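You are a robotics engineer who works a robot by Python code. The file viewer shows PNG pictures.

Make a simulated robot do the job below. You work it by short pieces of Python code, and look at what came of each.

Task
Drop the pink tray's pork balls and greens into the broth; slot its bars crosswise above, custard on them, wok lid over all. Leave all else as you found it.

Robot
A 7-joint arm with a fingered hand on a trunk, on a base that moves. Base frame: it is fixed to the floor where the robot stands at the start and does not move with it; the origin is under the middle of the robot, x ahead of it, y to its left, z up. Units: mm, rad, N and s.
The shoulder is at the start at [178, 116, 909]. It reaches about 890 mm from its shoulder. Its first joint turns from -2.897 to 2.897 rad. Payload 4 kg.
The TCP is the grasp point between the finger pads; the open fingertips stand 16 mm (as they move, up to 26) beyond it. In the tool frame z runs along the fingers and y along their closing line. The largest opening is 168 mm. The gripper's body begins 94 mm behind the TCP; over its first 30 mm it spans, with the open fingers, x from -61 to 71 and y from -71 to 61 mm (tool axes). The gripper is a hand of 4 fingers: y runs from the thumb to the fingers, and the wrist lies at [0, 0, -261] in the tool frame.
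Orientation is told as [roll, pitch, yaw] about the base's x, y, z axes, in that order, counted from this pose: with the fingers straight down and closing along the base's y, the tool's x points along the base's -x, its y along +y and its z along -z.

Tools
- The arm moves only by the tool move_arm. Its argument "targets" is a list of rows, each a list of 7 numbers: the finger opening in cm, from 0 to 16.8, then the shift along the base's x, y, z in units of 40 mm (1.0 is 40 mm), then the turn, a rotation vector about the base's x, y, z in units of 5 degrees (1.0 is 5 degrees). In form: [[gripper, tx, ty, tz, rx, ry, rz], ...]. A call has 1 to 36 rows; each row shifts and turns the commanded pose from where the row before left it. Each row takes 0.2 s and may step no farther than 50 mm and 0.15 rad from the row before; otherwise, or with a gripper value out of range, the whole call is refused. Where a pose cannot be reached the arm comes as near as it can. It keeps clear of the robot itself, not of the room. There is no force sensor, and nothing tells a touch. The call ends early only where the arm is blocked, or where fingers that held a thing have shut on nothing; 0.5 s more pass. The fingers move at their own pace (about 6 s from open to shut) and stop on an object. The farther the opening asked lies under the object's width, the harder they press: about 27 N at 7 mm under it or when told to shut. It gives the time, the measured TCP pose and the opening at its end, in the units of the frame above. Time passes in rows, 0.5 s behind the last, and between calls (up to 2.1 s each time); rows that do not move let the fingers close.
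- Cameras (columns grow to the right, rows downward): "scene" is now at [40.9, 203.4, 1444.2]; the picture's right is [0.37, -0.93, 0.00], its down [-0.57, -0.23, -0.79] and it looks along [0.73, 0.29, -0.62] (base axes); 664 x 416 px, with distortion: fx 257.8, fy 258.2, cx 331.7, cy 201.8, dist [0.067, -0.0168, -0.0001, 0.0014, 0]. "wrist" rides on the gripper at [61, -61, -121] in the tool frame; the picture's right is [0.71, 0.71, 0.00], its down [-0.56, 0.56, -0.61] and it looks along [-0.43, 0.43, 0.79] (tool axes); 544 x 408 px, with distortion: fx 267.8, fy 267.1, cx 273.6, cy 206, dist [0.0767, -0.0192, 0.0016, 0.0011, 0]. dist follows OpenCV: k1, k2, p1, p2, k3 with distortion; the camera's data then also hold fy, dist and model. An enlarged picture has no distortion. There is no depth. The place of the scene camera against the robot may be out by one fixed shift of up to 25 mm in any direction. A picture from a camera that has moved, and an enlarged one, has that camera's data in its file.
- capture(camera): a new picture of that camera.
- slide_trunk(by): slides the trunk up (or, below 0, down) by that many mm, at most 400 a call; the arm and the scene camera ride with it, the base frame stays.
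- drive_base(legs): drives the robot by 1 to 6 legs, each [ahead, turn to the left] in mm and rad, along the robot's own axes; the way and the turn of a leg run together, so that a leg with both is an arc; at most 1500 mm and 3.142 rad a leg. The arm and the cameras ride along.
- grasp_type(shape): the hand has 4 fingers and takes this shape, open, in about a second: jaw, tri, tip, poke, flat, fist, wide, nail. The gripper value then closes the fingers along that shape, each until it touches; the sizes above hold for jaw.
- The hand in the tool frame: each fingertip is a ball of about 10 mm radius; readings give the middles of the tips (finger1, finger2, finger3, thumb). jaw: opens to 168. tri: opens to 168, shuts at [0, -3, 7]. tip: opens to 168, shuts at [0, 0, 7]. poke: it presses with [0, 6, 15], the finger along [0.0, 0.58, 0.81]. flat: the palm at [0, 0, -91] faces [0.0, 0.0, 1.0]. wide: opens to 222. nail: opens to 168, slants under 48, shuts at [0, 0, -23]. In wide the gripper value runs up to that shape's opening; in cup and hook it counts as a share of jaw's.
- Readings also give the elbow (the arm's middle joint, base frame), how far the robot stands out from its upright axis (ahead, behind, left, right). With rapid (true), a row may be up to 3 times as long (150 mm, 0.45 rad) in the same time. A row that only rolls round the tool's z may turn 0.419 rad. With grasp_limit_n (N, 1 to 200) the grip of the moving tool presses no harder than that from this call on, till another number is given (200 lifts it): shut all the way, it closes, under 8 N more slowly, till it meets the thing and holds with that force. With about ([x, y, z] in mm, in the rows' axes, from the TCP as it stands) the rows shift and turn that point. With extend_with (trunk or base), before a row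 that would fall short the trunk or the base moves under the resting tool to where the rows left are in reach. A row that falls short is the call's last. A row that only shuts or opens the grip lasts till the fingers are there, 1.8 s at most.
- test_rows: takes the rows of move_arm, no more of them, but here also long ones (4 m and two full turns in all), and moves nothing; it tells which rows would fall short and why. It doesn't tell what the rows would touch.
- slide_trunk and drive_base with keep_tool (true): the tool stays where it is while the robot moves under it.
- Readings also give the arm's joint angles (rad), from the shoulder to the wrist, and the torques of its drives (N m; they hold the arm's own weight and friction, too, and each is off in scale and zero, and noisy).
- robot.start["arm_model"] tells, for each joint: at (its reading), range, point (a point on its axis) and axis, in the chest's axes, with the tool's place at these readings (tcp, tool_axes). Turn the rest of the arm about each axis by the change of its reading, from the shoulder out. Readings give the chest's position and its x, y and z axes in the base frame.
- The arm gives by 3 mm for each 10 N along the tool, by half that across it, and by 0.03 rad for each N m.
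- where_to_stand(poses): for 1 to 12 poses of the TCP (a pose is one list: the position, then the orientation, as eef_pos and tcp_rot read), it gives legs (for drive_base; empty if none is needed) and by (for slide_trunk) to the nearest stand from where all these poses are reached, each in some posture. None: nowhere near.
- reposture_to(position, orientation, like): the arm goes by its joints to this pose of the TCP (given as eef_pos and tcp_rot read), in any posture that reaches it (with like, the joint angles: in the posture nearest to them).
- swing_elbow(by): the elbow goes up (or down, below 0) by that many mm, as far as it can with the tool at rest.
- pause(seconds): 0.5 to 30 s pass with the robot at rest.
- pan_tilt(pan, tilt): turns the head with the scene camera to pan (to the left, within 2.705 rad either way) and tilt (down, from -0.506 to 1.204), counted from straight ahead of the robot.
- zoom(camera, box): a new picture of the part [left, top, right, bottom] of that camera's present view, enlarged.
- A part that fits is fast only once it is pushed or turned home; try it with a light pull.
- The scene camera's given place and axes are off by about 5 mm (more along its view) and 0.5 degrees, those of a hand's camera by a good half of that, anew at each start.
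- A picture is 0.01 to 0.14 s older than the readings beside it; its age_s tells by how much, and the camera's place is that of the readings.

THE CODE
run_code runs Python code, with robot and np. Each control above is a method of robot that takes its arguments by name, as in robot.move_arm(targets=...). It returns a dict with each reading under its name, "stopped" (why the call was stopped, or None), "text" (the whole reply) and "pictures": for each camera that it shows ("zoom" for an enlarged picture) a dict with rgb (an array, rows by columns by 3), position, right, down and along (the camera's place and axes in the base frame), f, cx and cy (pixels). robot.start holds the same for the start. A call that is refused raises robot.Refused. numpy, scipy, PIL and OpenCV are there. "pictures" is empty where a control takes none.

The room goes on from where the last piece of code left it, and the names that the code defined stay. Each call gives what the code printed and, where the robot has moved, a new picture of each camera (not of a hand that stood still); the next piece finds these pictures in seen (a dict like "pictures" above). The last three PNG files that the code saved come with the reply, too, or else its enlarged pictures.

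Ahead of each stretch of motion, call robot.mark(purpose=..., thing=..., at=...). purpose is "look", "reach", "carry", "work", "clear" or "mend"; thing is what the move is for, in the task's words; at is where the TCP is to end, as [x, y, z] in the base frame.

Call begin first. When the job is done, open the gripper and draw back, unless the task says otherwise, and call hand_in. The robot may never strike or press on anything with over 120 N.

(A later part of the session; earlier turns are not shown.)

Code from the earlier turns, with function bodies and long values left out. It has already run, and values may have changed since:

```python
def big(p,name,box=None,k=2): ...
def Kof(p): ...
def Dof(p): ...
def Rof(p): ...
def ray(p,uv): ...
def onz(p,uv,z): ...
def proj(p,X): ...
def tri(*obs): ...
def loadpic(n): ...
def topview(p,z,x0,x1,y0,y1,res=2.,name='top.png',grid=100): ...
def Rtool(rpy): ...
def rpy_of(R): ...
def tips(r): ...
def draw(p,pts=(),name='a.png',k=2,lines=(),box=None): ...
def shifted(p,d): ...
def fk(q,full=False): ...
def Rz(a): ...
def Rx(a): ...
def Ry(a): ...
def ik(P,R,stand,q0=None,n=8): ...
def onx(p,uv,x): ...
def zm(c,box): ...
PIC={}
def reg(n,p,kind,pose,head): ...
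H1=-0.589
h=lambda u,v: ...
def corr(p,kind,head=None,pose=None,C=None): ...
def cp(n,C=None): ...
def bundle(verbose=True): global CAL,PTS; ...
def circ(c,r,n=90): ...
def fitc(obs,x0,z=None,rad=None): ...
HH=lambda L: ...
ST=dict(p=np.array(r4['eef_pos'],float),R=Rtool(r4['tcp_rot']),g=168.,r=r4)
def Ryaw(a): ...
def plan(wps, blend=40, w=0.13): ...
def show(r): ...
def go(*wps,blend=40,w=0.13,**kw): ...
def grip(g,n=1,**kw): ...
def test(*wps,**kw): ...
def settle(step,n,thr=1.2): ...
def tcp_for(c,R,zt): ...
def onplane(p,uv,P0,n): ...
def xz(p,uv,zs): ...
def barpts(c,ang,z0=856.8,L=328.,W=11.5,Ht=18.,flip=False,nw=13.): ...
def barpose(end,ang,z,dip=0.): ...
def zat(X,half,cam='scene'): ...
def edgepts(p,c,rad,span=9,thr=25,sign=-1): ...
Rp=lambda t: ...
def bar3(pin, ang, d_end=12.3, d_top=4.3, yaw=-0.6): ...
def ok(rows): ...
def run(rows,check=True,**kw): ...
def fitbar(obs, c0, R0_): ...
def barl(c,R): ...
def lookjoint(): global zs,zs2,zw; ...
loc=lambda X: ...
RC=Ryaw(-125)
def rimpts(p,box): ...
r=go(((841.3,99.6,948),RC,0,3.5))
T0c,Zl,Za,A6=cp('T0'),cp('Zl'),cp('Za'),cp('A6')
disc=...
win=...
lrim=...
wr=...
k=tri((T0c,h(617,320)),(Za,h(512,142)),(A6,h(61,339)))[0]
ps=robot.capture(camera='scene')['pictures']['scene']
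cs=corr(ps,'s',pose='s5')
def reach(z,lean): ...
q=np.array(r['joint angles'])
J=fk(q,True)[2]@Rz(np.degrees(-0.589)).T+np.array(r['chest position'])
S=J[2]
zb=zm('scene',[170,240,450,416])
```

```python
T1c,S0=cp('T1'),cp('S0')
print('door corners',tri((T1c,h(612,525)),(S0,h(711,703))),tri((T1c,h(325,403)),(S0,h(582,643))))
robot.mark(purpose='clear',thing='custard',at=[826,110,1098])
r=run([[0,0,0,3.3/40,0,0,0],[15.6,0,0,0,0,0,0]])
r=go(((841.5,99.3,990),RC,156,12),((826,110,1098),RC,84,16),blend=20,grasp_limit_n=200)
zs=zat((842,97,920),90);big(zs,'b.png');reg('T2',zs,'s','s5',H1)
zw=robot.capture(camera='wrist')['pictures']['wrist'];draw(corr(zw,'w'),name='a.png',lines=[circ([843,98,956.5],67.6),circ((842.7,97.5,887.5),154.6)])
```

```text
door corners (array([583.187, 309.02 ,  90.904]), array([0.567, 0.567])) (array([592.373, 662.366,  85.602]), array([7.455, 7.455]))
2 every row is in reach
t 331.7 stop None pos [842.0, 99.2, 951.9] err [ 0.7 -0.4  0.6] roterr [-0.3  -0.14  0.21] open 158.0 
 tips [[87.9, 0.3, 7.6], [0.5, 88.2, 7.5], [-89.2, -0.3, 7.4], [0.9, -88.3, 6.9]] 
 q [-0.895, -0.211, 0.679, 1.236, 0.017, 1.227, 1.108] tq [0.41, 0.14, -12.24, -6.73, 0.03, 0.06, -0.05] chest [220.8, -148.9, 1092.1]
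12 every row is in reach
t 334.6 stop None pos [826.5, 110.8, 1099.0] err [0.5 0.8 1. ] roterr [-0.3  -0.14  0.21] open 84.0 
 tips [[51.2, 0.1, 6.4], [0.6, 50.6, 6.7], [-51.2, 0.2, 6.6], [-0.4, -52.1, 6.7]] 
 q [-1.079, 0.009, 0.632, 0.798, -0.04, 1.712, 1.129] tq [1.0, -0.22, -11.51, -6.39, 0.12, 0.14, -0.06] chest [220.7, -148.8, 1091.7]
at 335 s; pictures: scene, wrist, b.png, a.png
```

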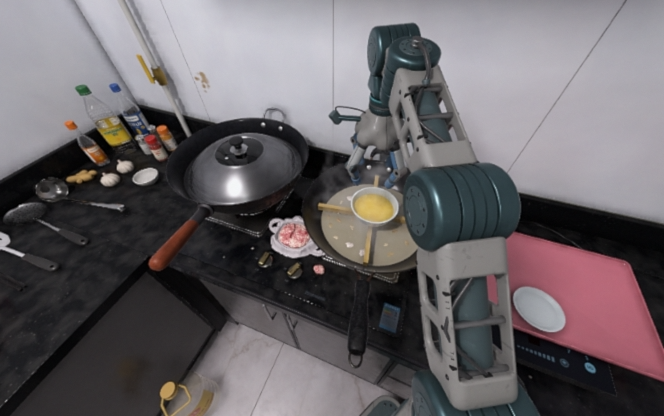

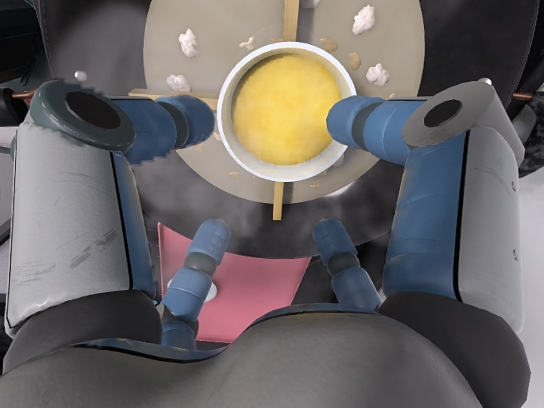

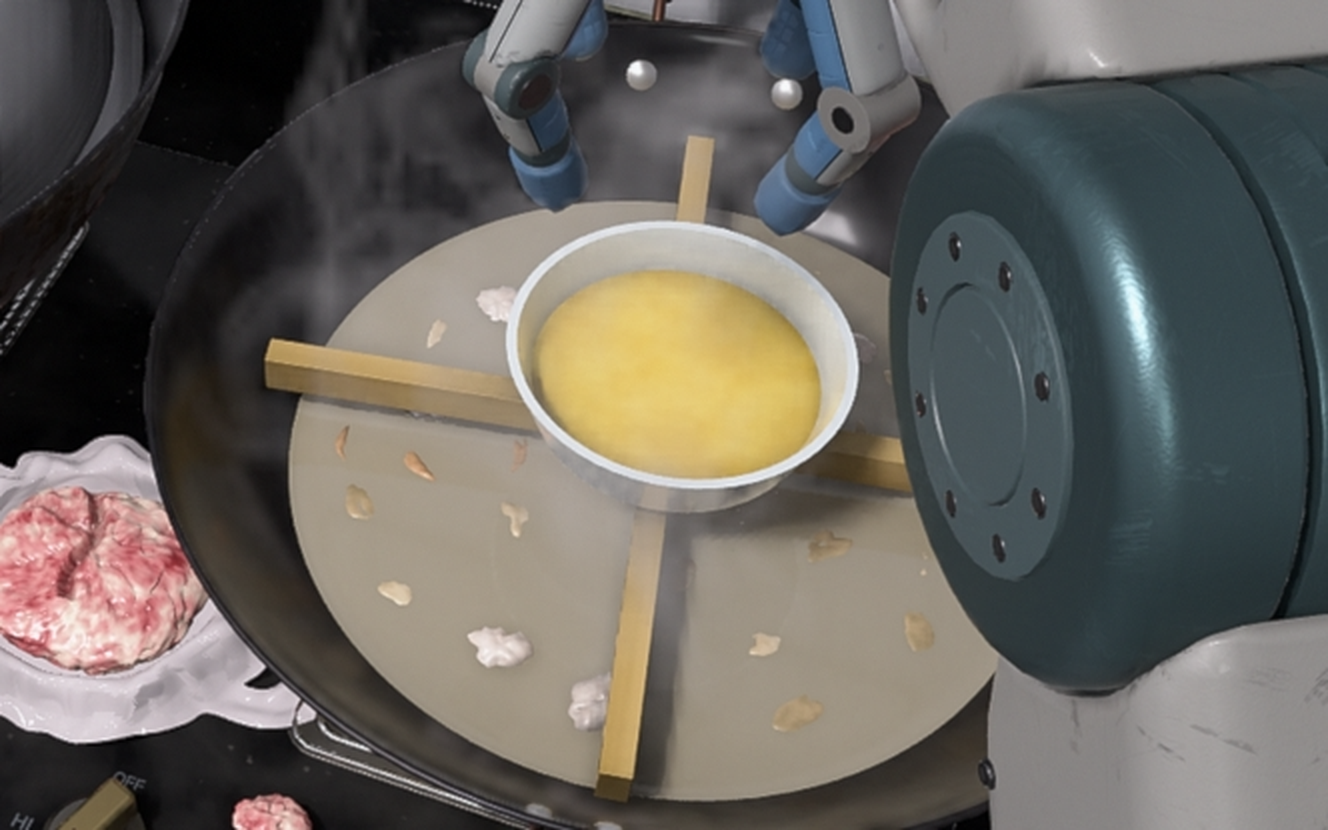

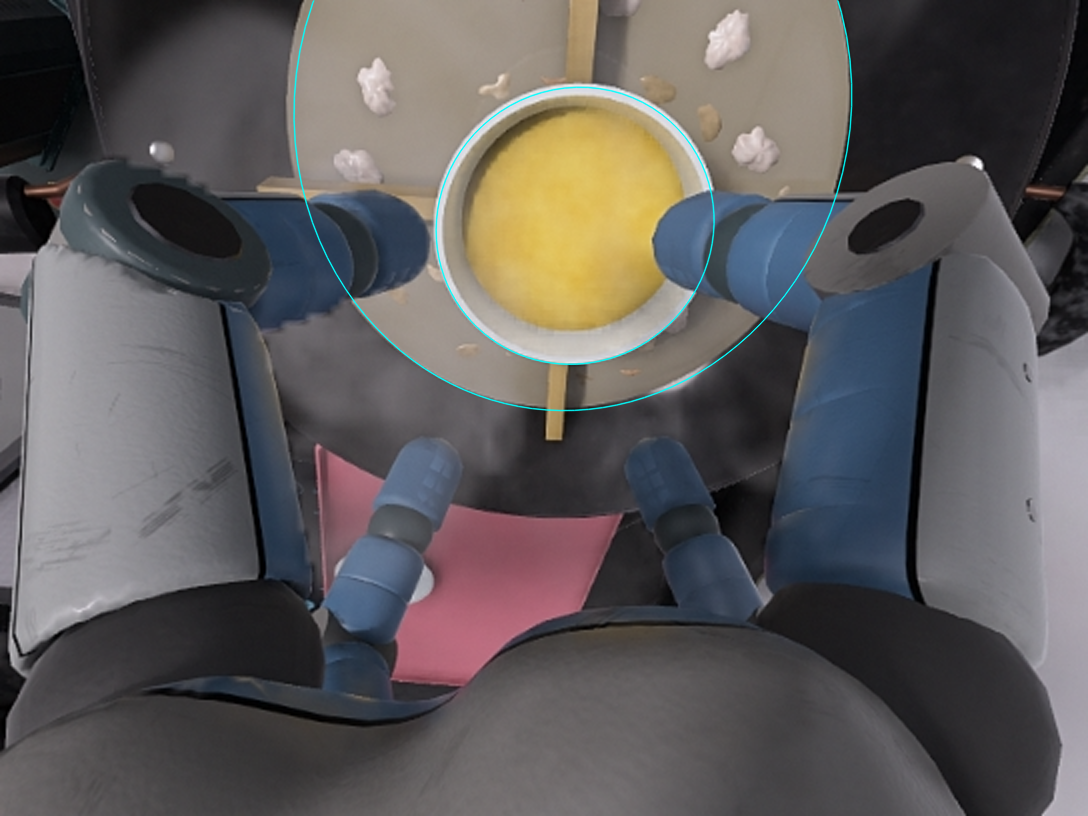

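```python
def sync(r):
    ST['p']=np.array(r['eef_pos'],float);ST['R']=Rtool(r['tcp_rot']);show(r);print(r['robot x, y, heading'],r['stands out'])
robot.mark(purpose='reach',thing='wok lid',at=[877.5,547.5,1049])
r=robot.drive_base(legs=[[-200,0]]);sync(r)
assert not r['stopped'],r['text']
x,y,hd=r['robot x, y, heading'];GOAL=np.array([272,222.])
a=np.arctan2(GOAL[1]-y,GOAL[0]-x);print(a)
r=robot.drive_base(legs=[[0,float(a-hd)]],keep_tool=True);sync(r);print(r['text'])
r=robot.pan_tilt(pan=-0.8,tilt=0.75)
```

```text
t 336.2 stop None pos [661.7, 219.5, 1098.4] err [0. 0. 0.] roterr [0. 0. 0.] open 84.1 
 tips [[51.2, 0.1, 6.4], [0.6, 50.6, 6.7], [-51.2, 0.2, 6.6], [-0.4, -52.1, 6.7]] 
 q [-1.077, 0.01, 0.632, 0.801, -0.044, 1.709, 1.131] tq [-0.51, -1.04, -11.85, -6.61, -0.02, 0.15, -0.02] chest [54.2, -35.9, 1093.8]
[49.6, -34.3, -0.595] [451.0, 255.0, 642.0, 267.0]
0.8560969313147615
t 348.4 stop None pos [665.3, 209.8, 1098.6] err [0. 0. 0.] roterr [0. 0. 0.] open 84.1 
 tips [[51.2, 0.1, 6.4], [0.6, 50.6, 6.7], [-51.2, 0.2, 6.6], [-0.4, -52.1, 6.7]] 
 q [0.068, 0.59, 0.625, 0.813, -0.049, 1.707, 0.864] tq [0.17, 0.72, -12.02, -6.29, 0.02, -0.01, 0.01] chest [52.8, -36.2, 1091.4]
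[53.1, -34.4, 0.84] [682.0, 260.0, 287.0, 382.0]
time_s: 348.4
eef_pos: [665.3, 209.8, 1098.6]
tcp_rot: [0.005, -0.005, -2.203]
opening: 84.1
shape: jaw
fingertips: [[51.2, 0.1, 6.4], [0.6, 50.6, 6.7], [-51.2, 0.2, 6.6], [-0.4, -52.1, 6.7]]
joint angles: [0.068, 0.59, 0.625, 0.813, -0.049, 1.707, 0.864]
joint torques: [0.17, 0.72, -12.02, -6.29, 0.02, -0.01, 0.01]
elbow: [390.6, 154.4, 1282.9]
trunk travel left (down, up): [-577.0, 13.0]
robot x, y, heading: [53.1, -34.4, 0.84]
stands out: [682.0, 260.0, 287.0, 382.0]
chest position: [52.8, -36.2, 1091.4]
chest axes: [[0.6669, 0.7451, -0.0001], [-0.7451, 0.6669, -0.0002], [0.0, 0.0002, 1.0]]
head pan, tilt: [0.92, 0.848]
at 351 s; pictures: scene, wrist
```

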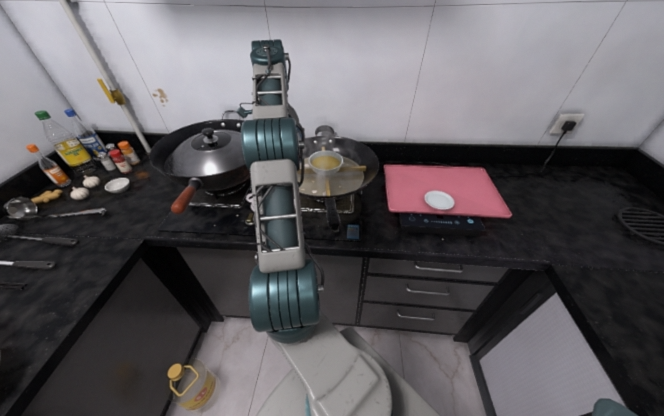

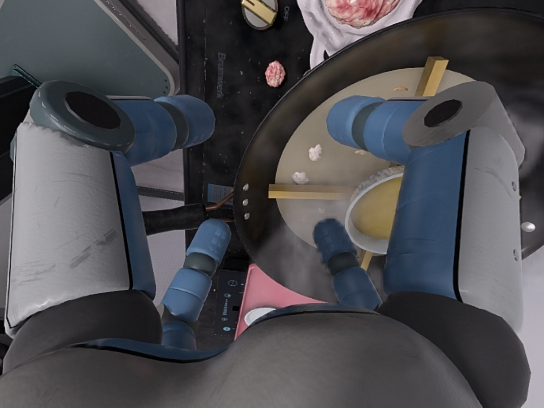

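```python
H1=0.84
known=lambda:[circ([843,98,956.5],67.6),circ((842.7,97.5,887.5),154.6),circ((842.7,97.5,953),207),circ((877.5,547.2,1010.7),74),circ((878.9,548.2,998.6),217)]
r=go(((660,290,1098),Ryaw(-119),84,20))
J=fk(np.array(r['joint angles']),True)[2]@np.array(r['chest axes'])+np.array(r['chest position']);print(J.round(0))
zw=robot.capture(camera='wrist')['pictures']['wrist'];draw(corr(zw,'w'),name='a.png',lines=known())
zs=zm('scene',[130,100,400,360]);draw(corr(zs,'s'),[(478.5,473.9,1035.5)]+list(J),name='b.png',lines=known());reg('U0',zs,'s',None,H1)
```

```text
6 every row is in reach
t 352.2 stop None pos [660.9, 290.2, 1096.9] err [ 0.9  0.2 -1.1] roterr [ 0.15 -0.08 -0.06] open 84.1 
 tips [[51.2, 0.1, 6.4], [0.6, 50.6, 6.7], [-51.2, 0.2, 6.6], [-0.4, -52.1, 6.7]] 
 q [0.106, 0.368, 0.735, 0.628, 0.017, 1.777, 0.857] tq [0.54, -0.67, -12.25, -6.48, 0.09, 0.14, -0.07] chest [52.9, -36.4, 1091.4]
[[  93.    8.  932.]
 [ 216.  119. 1012.]
 [ 216.  119. 1091.]
 [ 405.  192. 1262.]
 [ 592.  263. 1341.]
 [ 661.  288. 1356.]
 [ 661.  288. 1286.]]
code9:13: RuntimeWarning: invalid value encountered in cast
  cv2.polylines(im,[np.round(f(L)*16).astype(np.int32)],False,(0,255,255),1,cv2.LINE_AA,4)
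at 352 s; pictures: scene, wrist, a.png, b.png
```

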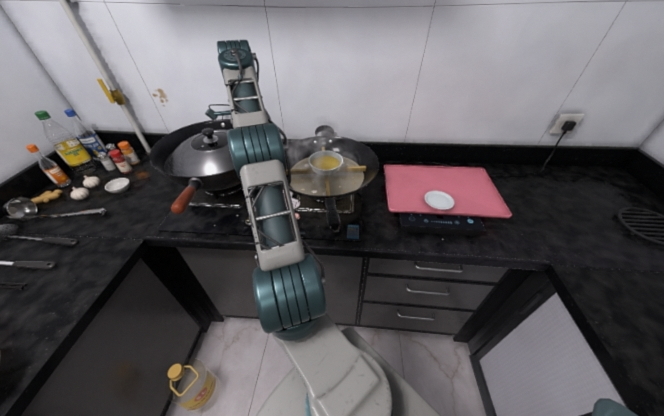

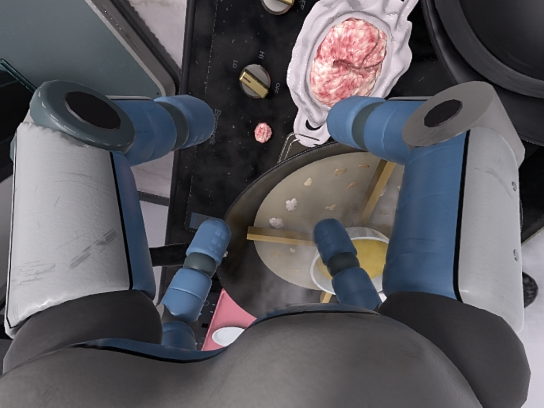

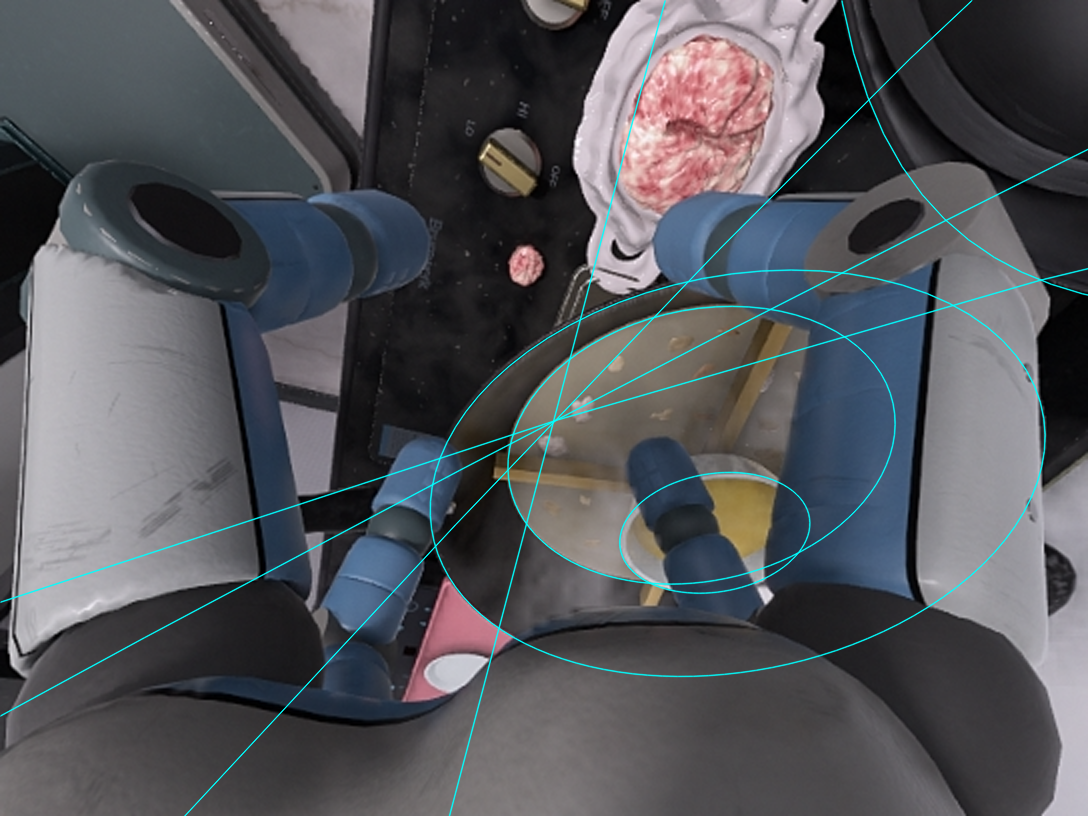

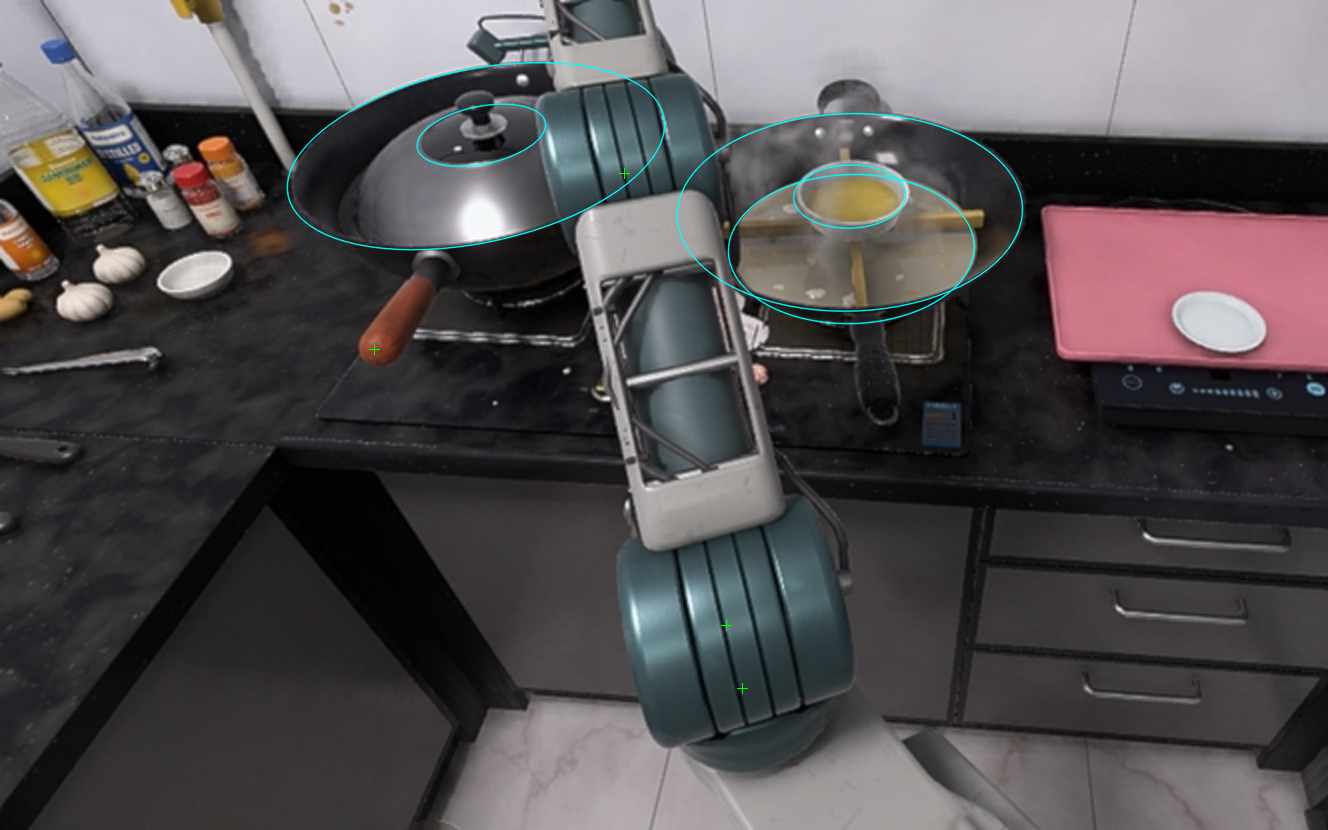

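```python
r=robot.drive_base(legs=[[320,0]]);sync(r);H1=r['robot x, y, heading'][2]
def joints(r): return fk(np.array(r['joint angles']),True)[2]@np.array(r['chest axes'])+np.array(r['chest position'])
J=joints(r);print(J.round(0),r['stopped'])
zw=robot.capture(camera='wrist')['pictures']['wrist'];draw(corr(zw,'w'),[(877.7,548.3,1047.6)],name='a.png',lines=[circ((877.5,547.2,1010.7),74),circ((877.7,548.3,1047.6),21.8)])
zs=robot.capture(camera='scene')['pictures']['scene'];draw(corr(zs,'s'),[(478.5,473.9,1035.5)]+list(J),name='b.png',lines=known())
```

```text
t 360.3 stop stopped in leg 1: the robot was blocked; the commanded pose is now the measured one pos [833.7, 482.1, 1095.9] err [0. 0. 0.] roterr [0. 0. 0.] open 84.1 
 tips [[51.2, 0.1, 6.4], [0.6, 50.6, 6.7], [-51.2, 0.2, 6.6], [-0.4, -52.1, 6.7]] 
 q [0.11, 0.363, 0.74, 0.621, 0.012, 1.782, 0.864] tq [0.74, 0.01, -12.61, -6.53, -0.02, 0.09, -0.01] chest [225.3, 155.3, 1093.8]
[226.5, 153.0, 0.842] [738.0, 260.0, 267.0, 325.0]
[[ 265.  200.  934.]
 [ 389.  311. 1014.]
 [ 389.  311. 1094.]
 [ 579.  383. 1263.]
 [ 765.  455. 1343.]
 [ 834.  480. 1358.]
 [ 834.  480. 1288.]] stopped in leg 1: the robot was blocked; the commanded pose is now the measured one
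at 360 s; pictures: scene, wrist, a.png, b.png
```

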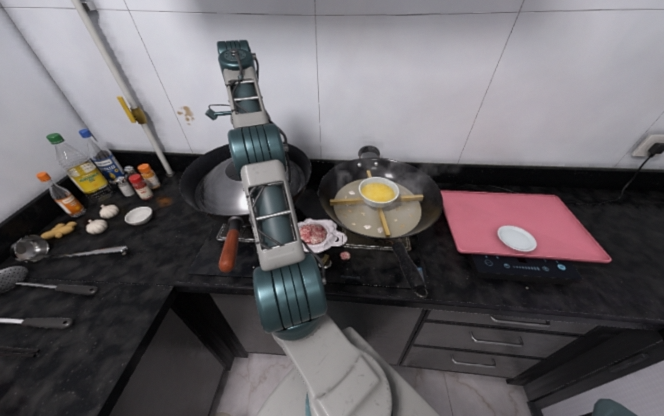

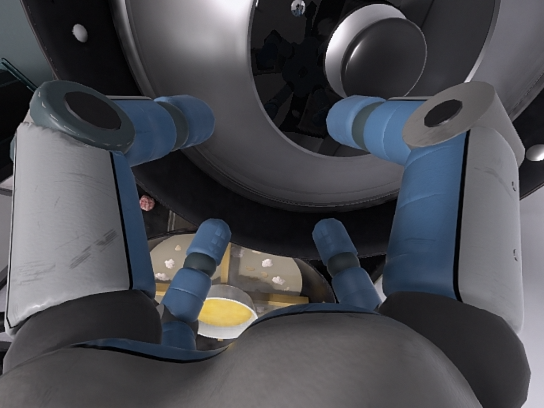

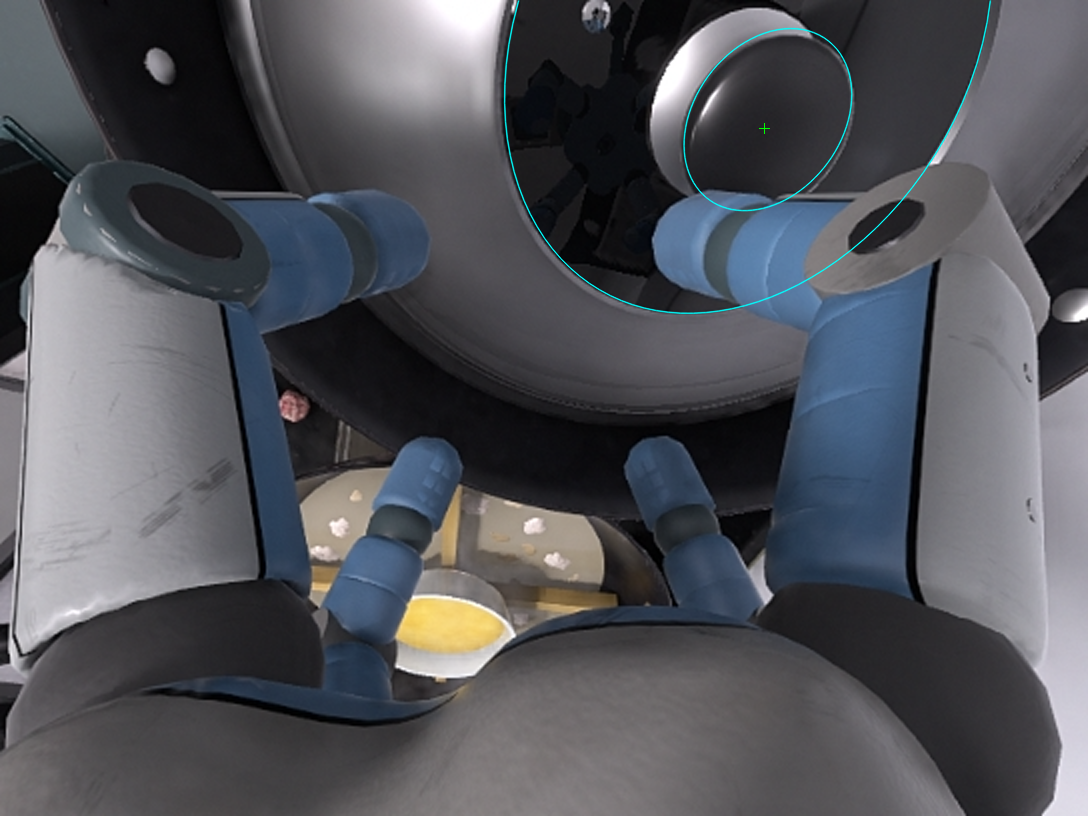

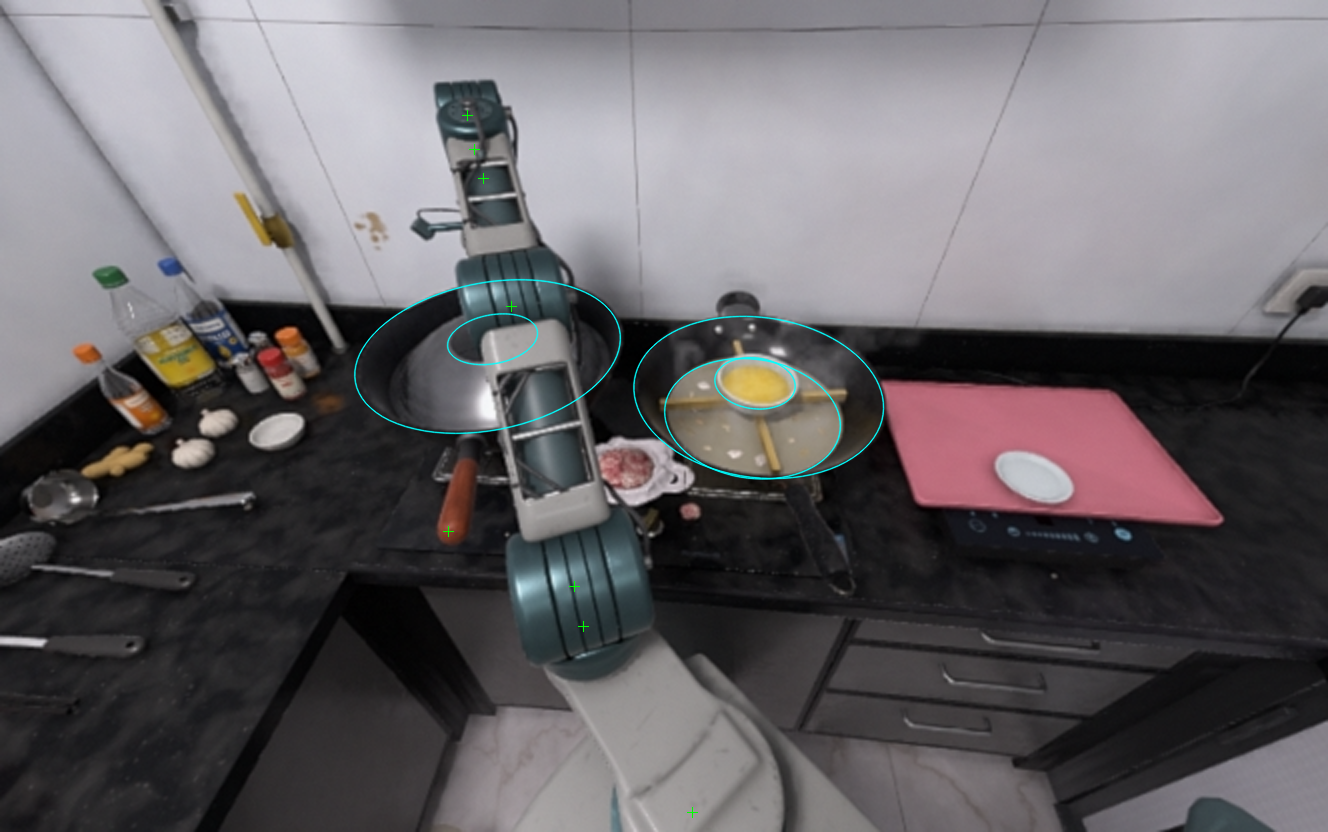

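```python
z1=zm('scene',[230,270,470,416]);big(z1,'a.png');reg('V0',z1,'s',None,H1)
cs=corr(zs,'s')
# deck corner in the robot's frame: this picture shows the right one, T1 the left one (mirrored)
def torob(o,d,c,hd,m=1):
    R=Rz(np.degrees(hd)).T;M=np.diag([1,m,1]);return M@R@(o-np.array([c[0],c[1],0])),M@R@d
o1,d1=torob(*ray(cs,h(697,654)),(225.3,155.3),0.842);o2,d2=torob(*ray(cp('T1'),h(1030,733)),(220.5,-149),-0.589,-1)
for z in(150,200,250,300,350,400):
    a=o1+d1*(z-o1[2])/d1[2];b=o2+d2*(z-o2[2])/d2[2];print(z,a.round(0),b.round(0),np.hypot(*a[:2]).round(0))
z2=zm('wrist',[290,0,470,135]);draw(corr(z2,'w'),[(877.7,548.3,1047.6)],name='b.png',lines=[circ((877.7,548.3,1047.6),21.8),circ((877.2,547.8,1018),27)]);reg('V1',z2,'w',None,H1)
STAND=(225.3,155.3,0.842,1093.8)
RL=lambda az,lean=20: Rz(az)@Ry(-lean)@Ryaw(-135)
for P,az in[((877.7,548.3,1040),27),((868,540,1095),26),((855,515,1115),24),((843,300,1115),5),((843,140,1112),-12),((843,97.5,1022),-16)]:
    R=RL(az);print(P,ik(tcp_for(P,R,7),R,STAND,q0=r['joint angles']))
```

```text
150 [ 334. -357.  150.] [ 254. -202.  150.] 489.0
200 [ 322. -340.  200.] [ 244. -203.  200.] 469.0
250 [ 310. -324.  250.] [ 235. -204.  250.] 449.0
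300 [ 298. -308.  300.] [ 225. -205.  300.] 429.0
350 [ 286. -292.  350.] [ 216. -206.  350.] 409.0
400 [ 274. -276.  400.] [ 207. -208.  400.] 389.0
(877.7, 548.3, 1040) (np.float64(0.0), array([-0.143,  0.633,  0.621,  1.056, -0.093,  1.116,  0.756]))
(868, 540, 1095) (np.float64(0.0), array([-0.088,  0.57 ,  0.555,  0.97 , -0.107,  1.267,  0.799]))
(855, 515, 1115) (np.float64(0.0), array([-0.084,  0.602,  0.457,  1.052, -0.114,  1.283,  0.805]))
(843, 300, 1115) (np.float64(0.0), array([-0.009,  0.974,  0.218,  1.393, -0.19 ,  1.183,  0.763]))
(843, 140, 1112) (np.float64(0.0), array([ 0.093,  1.187,  0.3  ,  1.292, -0.215,  1.201,  0.772]))
(843, 97.5, 1022) (np.float64(0.0), array([-0.013,  1.367,  0.448,  1.391, -0.138,  0.958,  0.679]))
at 360 s; pictures: a.png, b.png
```

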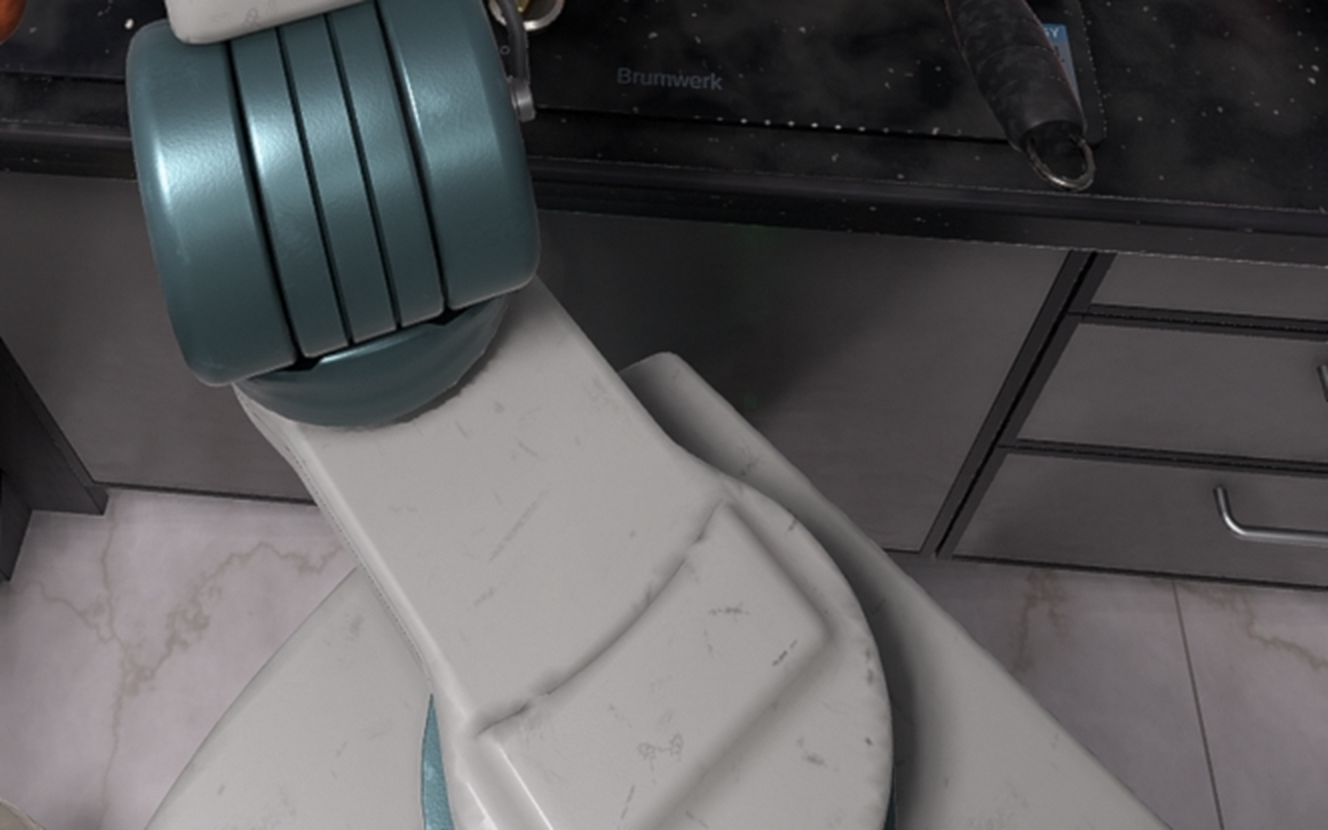

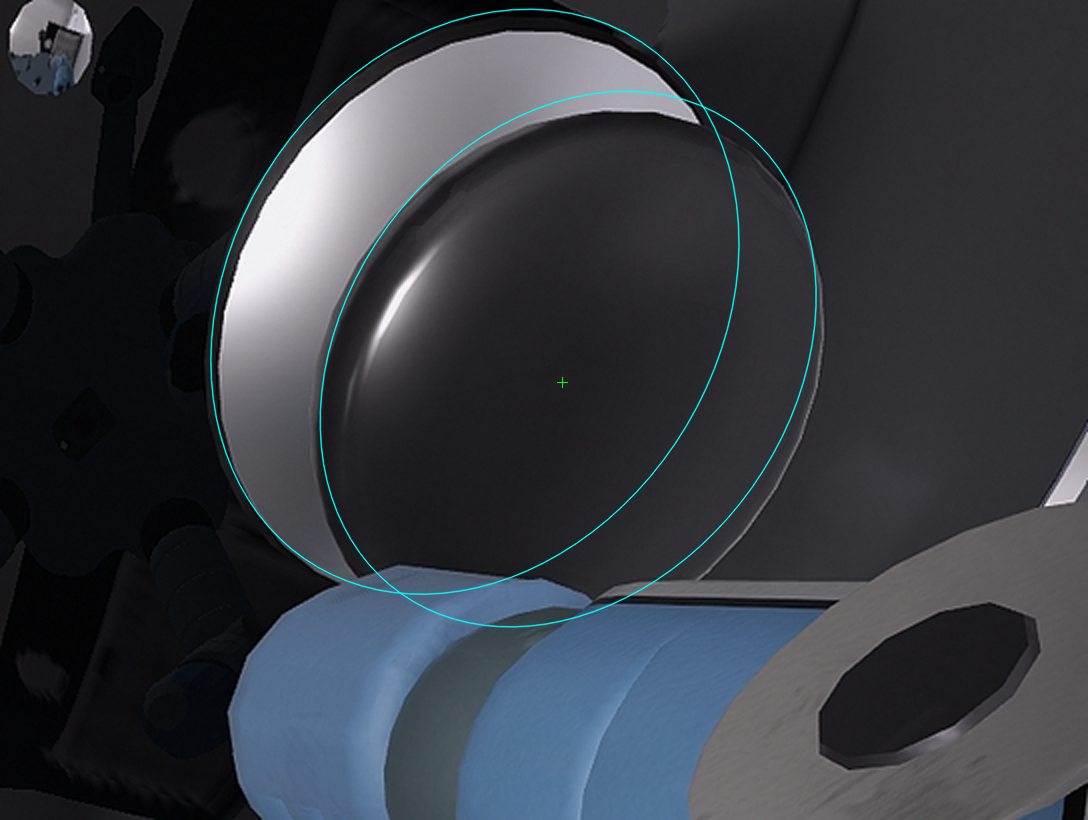

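```python
K=np.array([878.2,546.9,1043.])
RG=RL(24)
robot.mark(purpose='reach',thing='wok lid, by its knob',at=[float(v) for v in tcp_for(K,RG,7)])
r=go((tcp_for(K+[-4,-2,44],RG,7),RG,62,16),(tcp_for(K+[0,0,22],RG,7),RG,62,8),(tcp_for(K,RG,7),RG,62,7),blend=12,w=0.08)
T=tips(r);print(T.round(1));print(joints(r).round(0))
z2=zm('wrist',[144,90,404,285]);draw(corr(z2,'w'),list(T)+[(878.2,546.9,1047.6)],name='a.png',lines=[circ((878.2,546.9,1047.6),21.8),circ((877.6,546.9,1018),27)])
```

```text
13 every row is in reach
t 363.4 stop None pos [875.4, 544.4, 1050.9] err [-0.6 -1.5  1.3] roterr [ 0.09  0.14 -0.18] open 62.0 
 tips [[40.2, -0.4, 7.1], [0.0, 40.5, 6.5], [-40.3, 0.1, 6.4], [-0.2, -41.3, 7.3]] 
 q [0.028, 0.382, 0.545, 1.161, 0.012, 1.089, 0.789] tq [0.05, 0.03, -11.99, -7.1, -0.05, -0.67, -0.02] chest [225.5, 155.7, 1094.3]
[[ 890.2  582.3 1053.9]
 [ 913.6  530.  1054.5]
 [ 864.5  508.4 1035.1]
 [ 840.7  560.9 1034.1]]
[[ 266.  200.  935.]
 [ 380.  321. 1015.]
 [ 380.  321. 1094.]
 [ 531.  390. 1300.]
 [ 726.  479. 1307.]
 [ 794.  509. 1297.]
 [ 816.  519. 1231.]]
at 363 s; pictures: scene, wrist, a.png
```

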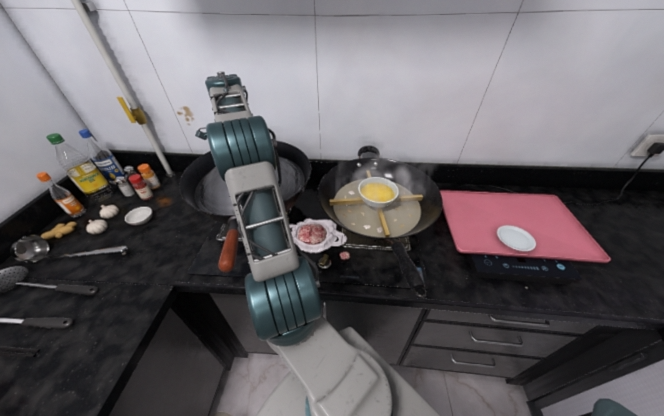

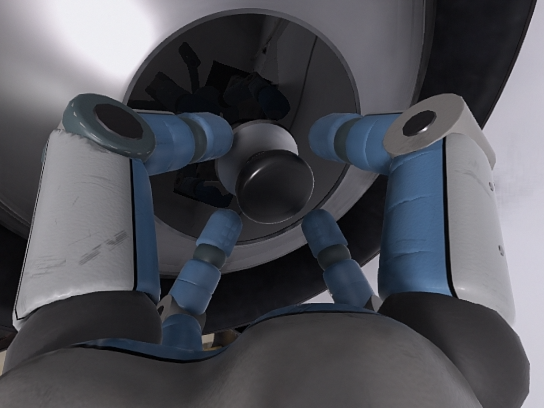

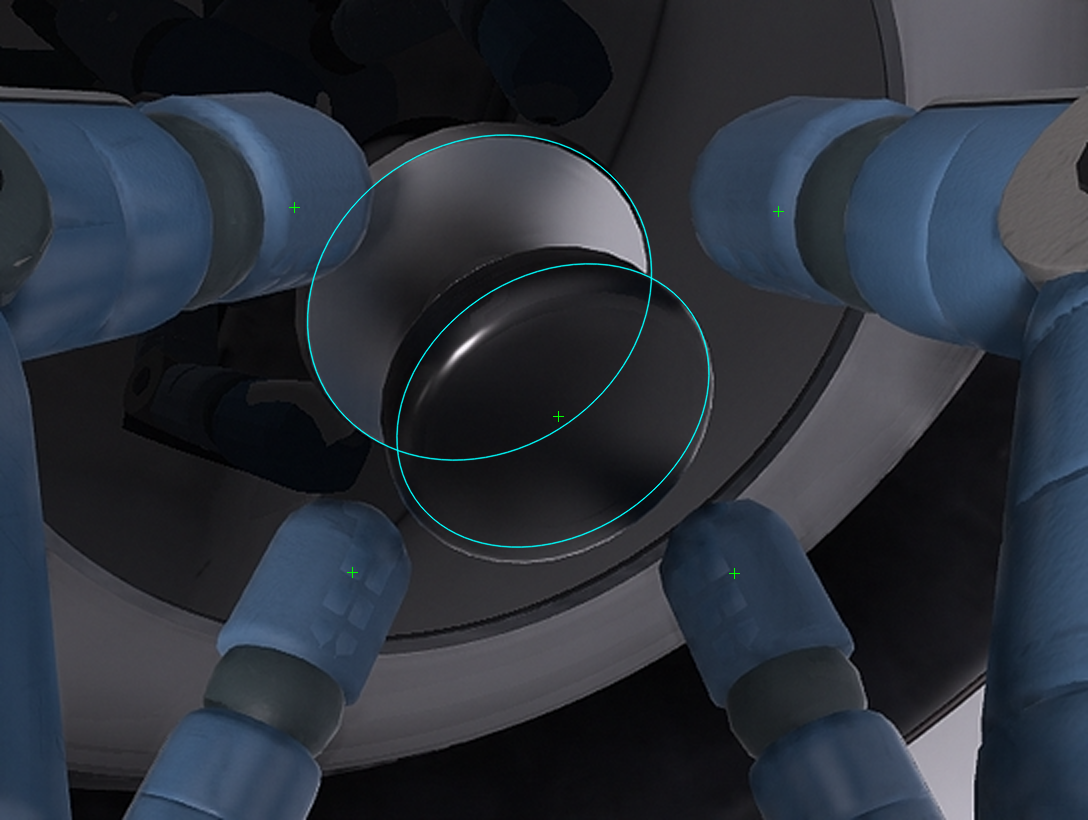

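```python
r=run([[5.6,0,0.5/40,-2.5/40,0,0,0],[0,0,0,0,0,0,0]],grasp_limit_n=27)
T=tips(r);print(T.round(1))
z2=zm('wrist',[144,90,404,285]);draw(corr(z2,'w'),list(T),name='a.png',lines=[circ((878.2,546.9,1047.6),21.8),circ((877.6,546.9,1018),27)])
w0=robot.capture(camera='wrist')['pictures']['wrist'];big(w0,'c.png');PG=ST['p'].copy();EG=np.array(r['eef_pos']);tq0=np.array(r['joint torques'])
assert 25<r['opening']<55
robot.mark(purpose='carry',thing='wok lid, over the custard in the broth wok',at=[840.5,98,1028])
r=go((PG+[-1,-0.5,25],RG,0,7))
print(np.array(r['joint torques'])-tq0)
w1=robot.capture(camera='wrist')['pictures']['wrist'];big(w1,'b.png')
```

```text
2 every row is in reach
t 365.8 stop None pos [877.0, 543.6, 1045.9] err [ 1.  -2.8 -1.2] roterr [-0.45  0.15 -0.39] open 38.5 
 tips [[30.3, 0.8, 6.1], [-0.2, 24.9, 4.6], [-18.6, -0.1, 5.0], [0.0, -23.7, 3.7]] 
 q [0.024, 0.384, 0.552, 1.168, 0.021, 1.08, 0.782] tq [-2.07, -1.7, -13.22, -8.79, -0.37, -0.93, -0.04] chest [225.8, 155.5, 1094.7]
[[ 889.5  571.8 1047.4]
 [ 900.6  534.6 1047.6]
 [ 872.4  527.3 1036.8]
 [ 857.   553.1 1036.7]]
6 every row is in reach
t 367.4 stop None pos [875.0, 546.1, 1071.8] err [-0.   0.2 -0.3] roterr [-0.3   0.22 -0.25] open 38.5 
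 tips [[30.3, 0.8, 6.1], [-0.2, 24.9, 4.6], [-18.6, -0.1, 5.0], [0.0, -23.7, 3.7]] 
 q [0.044, 0.36, 0.541, 1.093, 0.023, 1.164, 0.785] tq [0.42, 0.17, -14.25, -9.44, 0.0, -1.57, -0.02] chest [225.8, 155.7, 1094.7]
[ 2.49  1.87 -1.03 -0.65  0.37 -0.64  0.02]
at 367 s; pictures: scene, wrist, a.png, c.png, b.png
```

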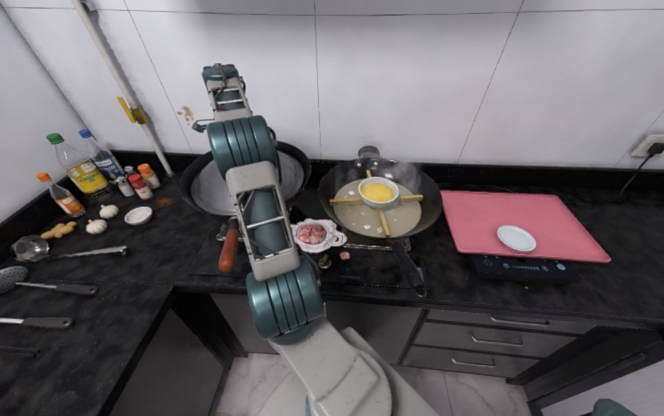

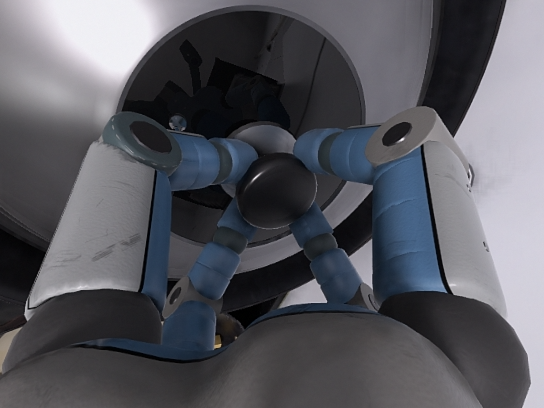

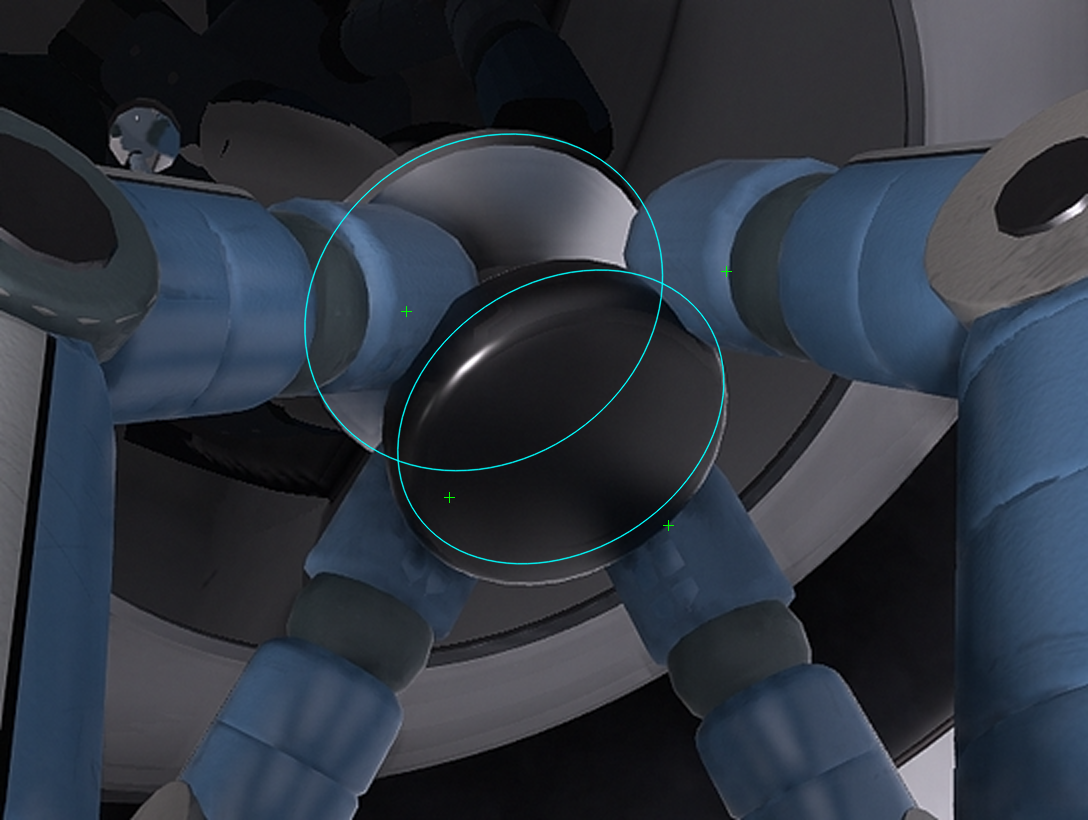

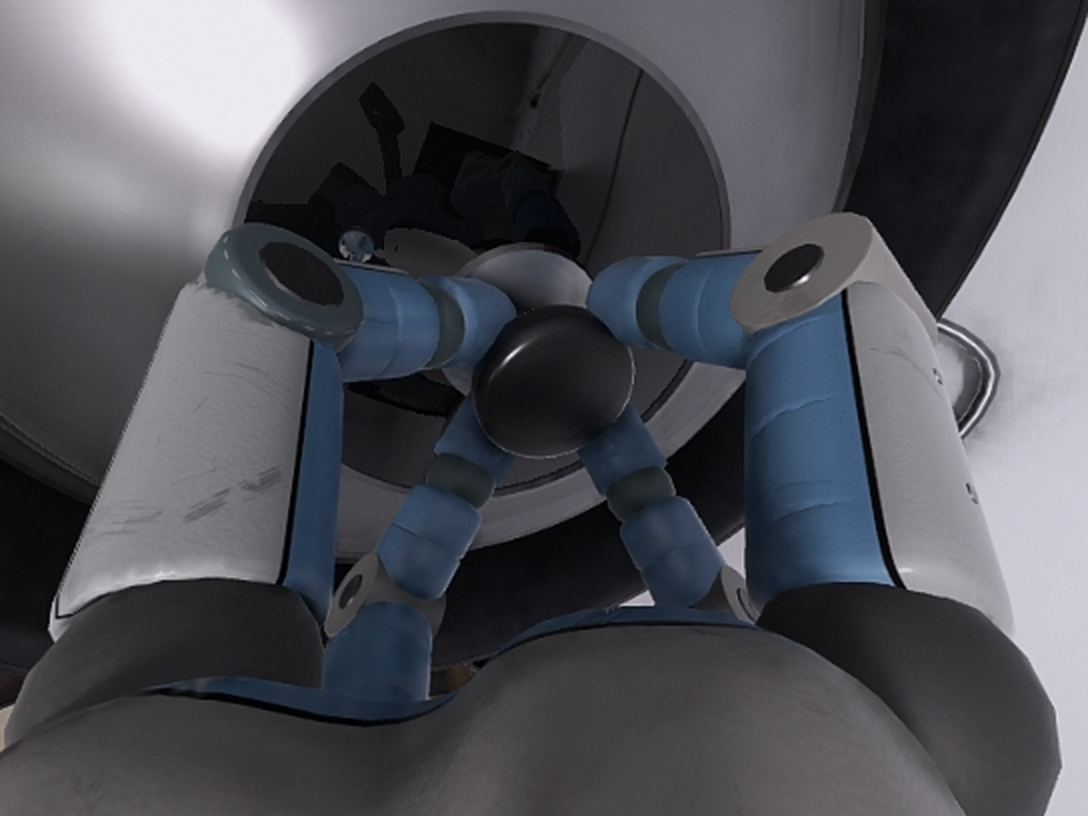

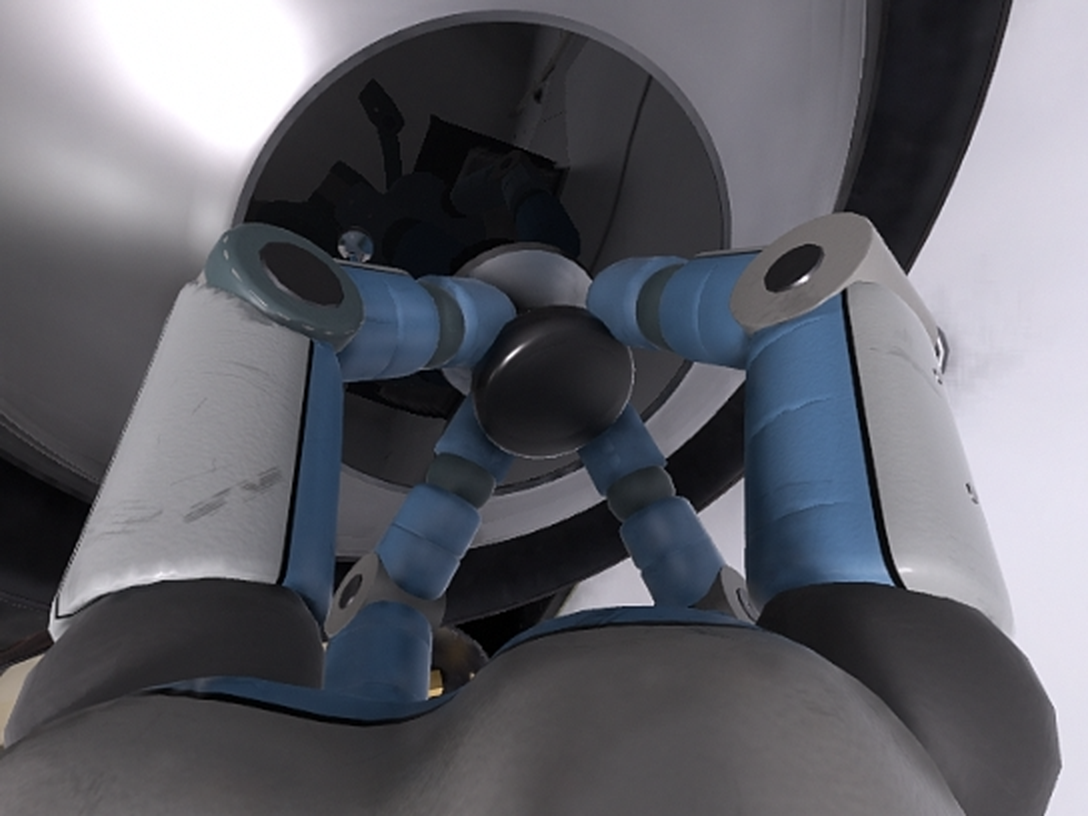

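```python
RE=RL(-16)
r=go(((870,540,1128),RL(23),0,12),((840.2,95.8,1126),RE,0,26),((840.2,95.8,1048),RE,0,12),blend=18)
print(joints(r).round(0))
ze=r['eef_pos'][2]-98.7
zs=zat((842,97,950),85);draw(corr(zs,'s'),name='a.png',lines=[circ((842.7,97.5,953),207),circ((842.7,97.5,ze),189.2)])
w1=robot.capture(camera='wrist')['pictures']['wrist'];big(w1,'b.png')
```

```text
30 every row is in reach
t 374.0 stop None pos [841.4, 95.4, 1048.2] err [ 1.2 -0.4  0.2] roterr [-0.25  0.2  -0.12] open 37.8 
 tips [[28.7, 0.1, 6.1], [-0.2, 24.9, 4.6], [-18.6, -0.1, 5.0], [0.0, -23.7, 3.7]] 
 q [0.426, 0.833, 0.185, 1.688, -0.068, 0.922, 0.707] tq [0.58, -0.02, -10.88, -9.61, -0.04, -1.45, -0.02] chest [225.8, 155.4, 1094.7]
[[ 266.  200.  935.]
 [ 418.  267. 1015.]
 [ 418.  267. 1095.]
 [ 494.  233. 1346.]
 [ 689.  146. 1317.]
 [ 756.  122. 1295.]
 [ 778.  115. 1229.]]
at 374 s; pictures: scene, wrist, a.png, b.png
```

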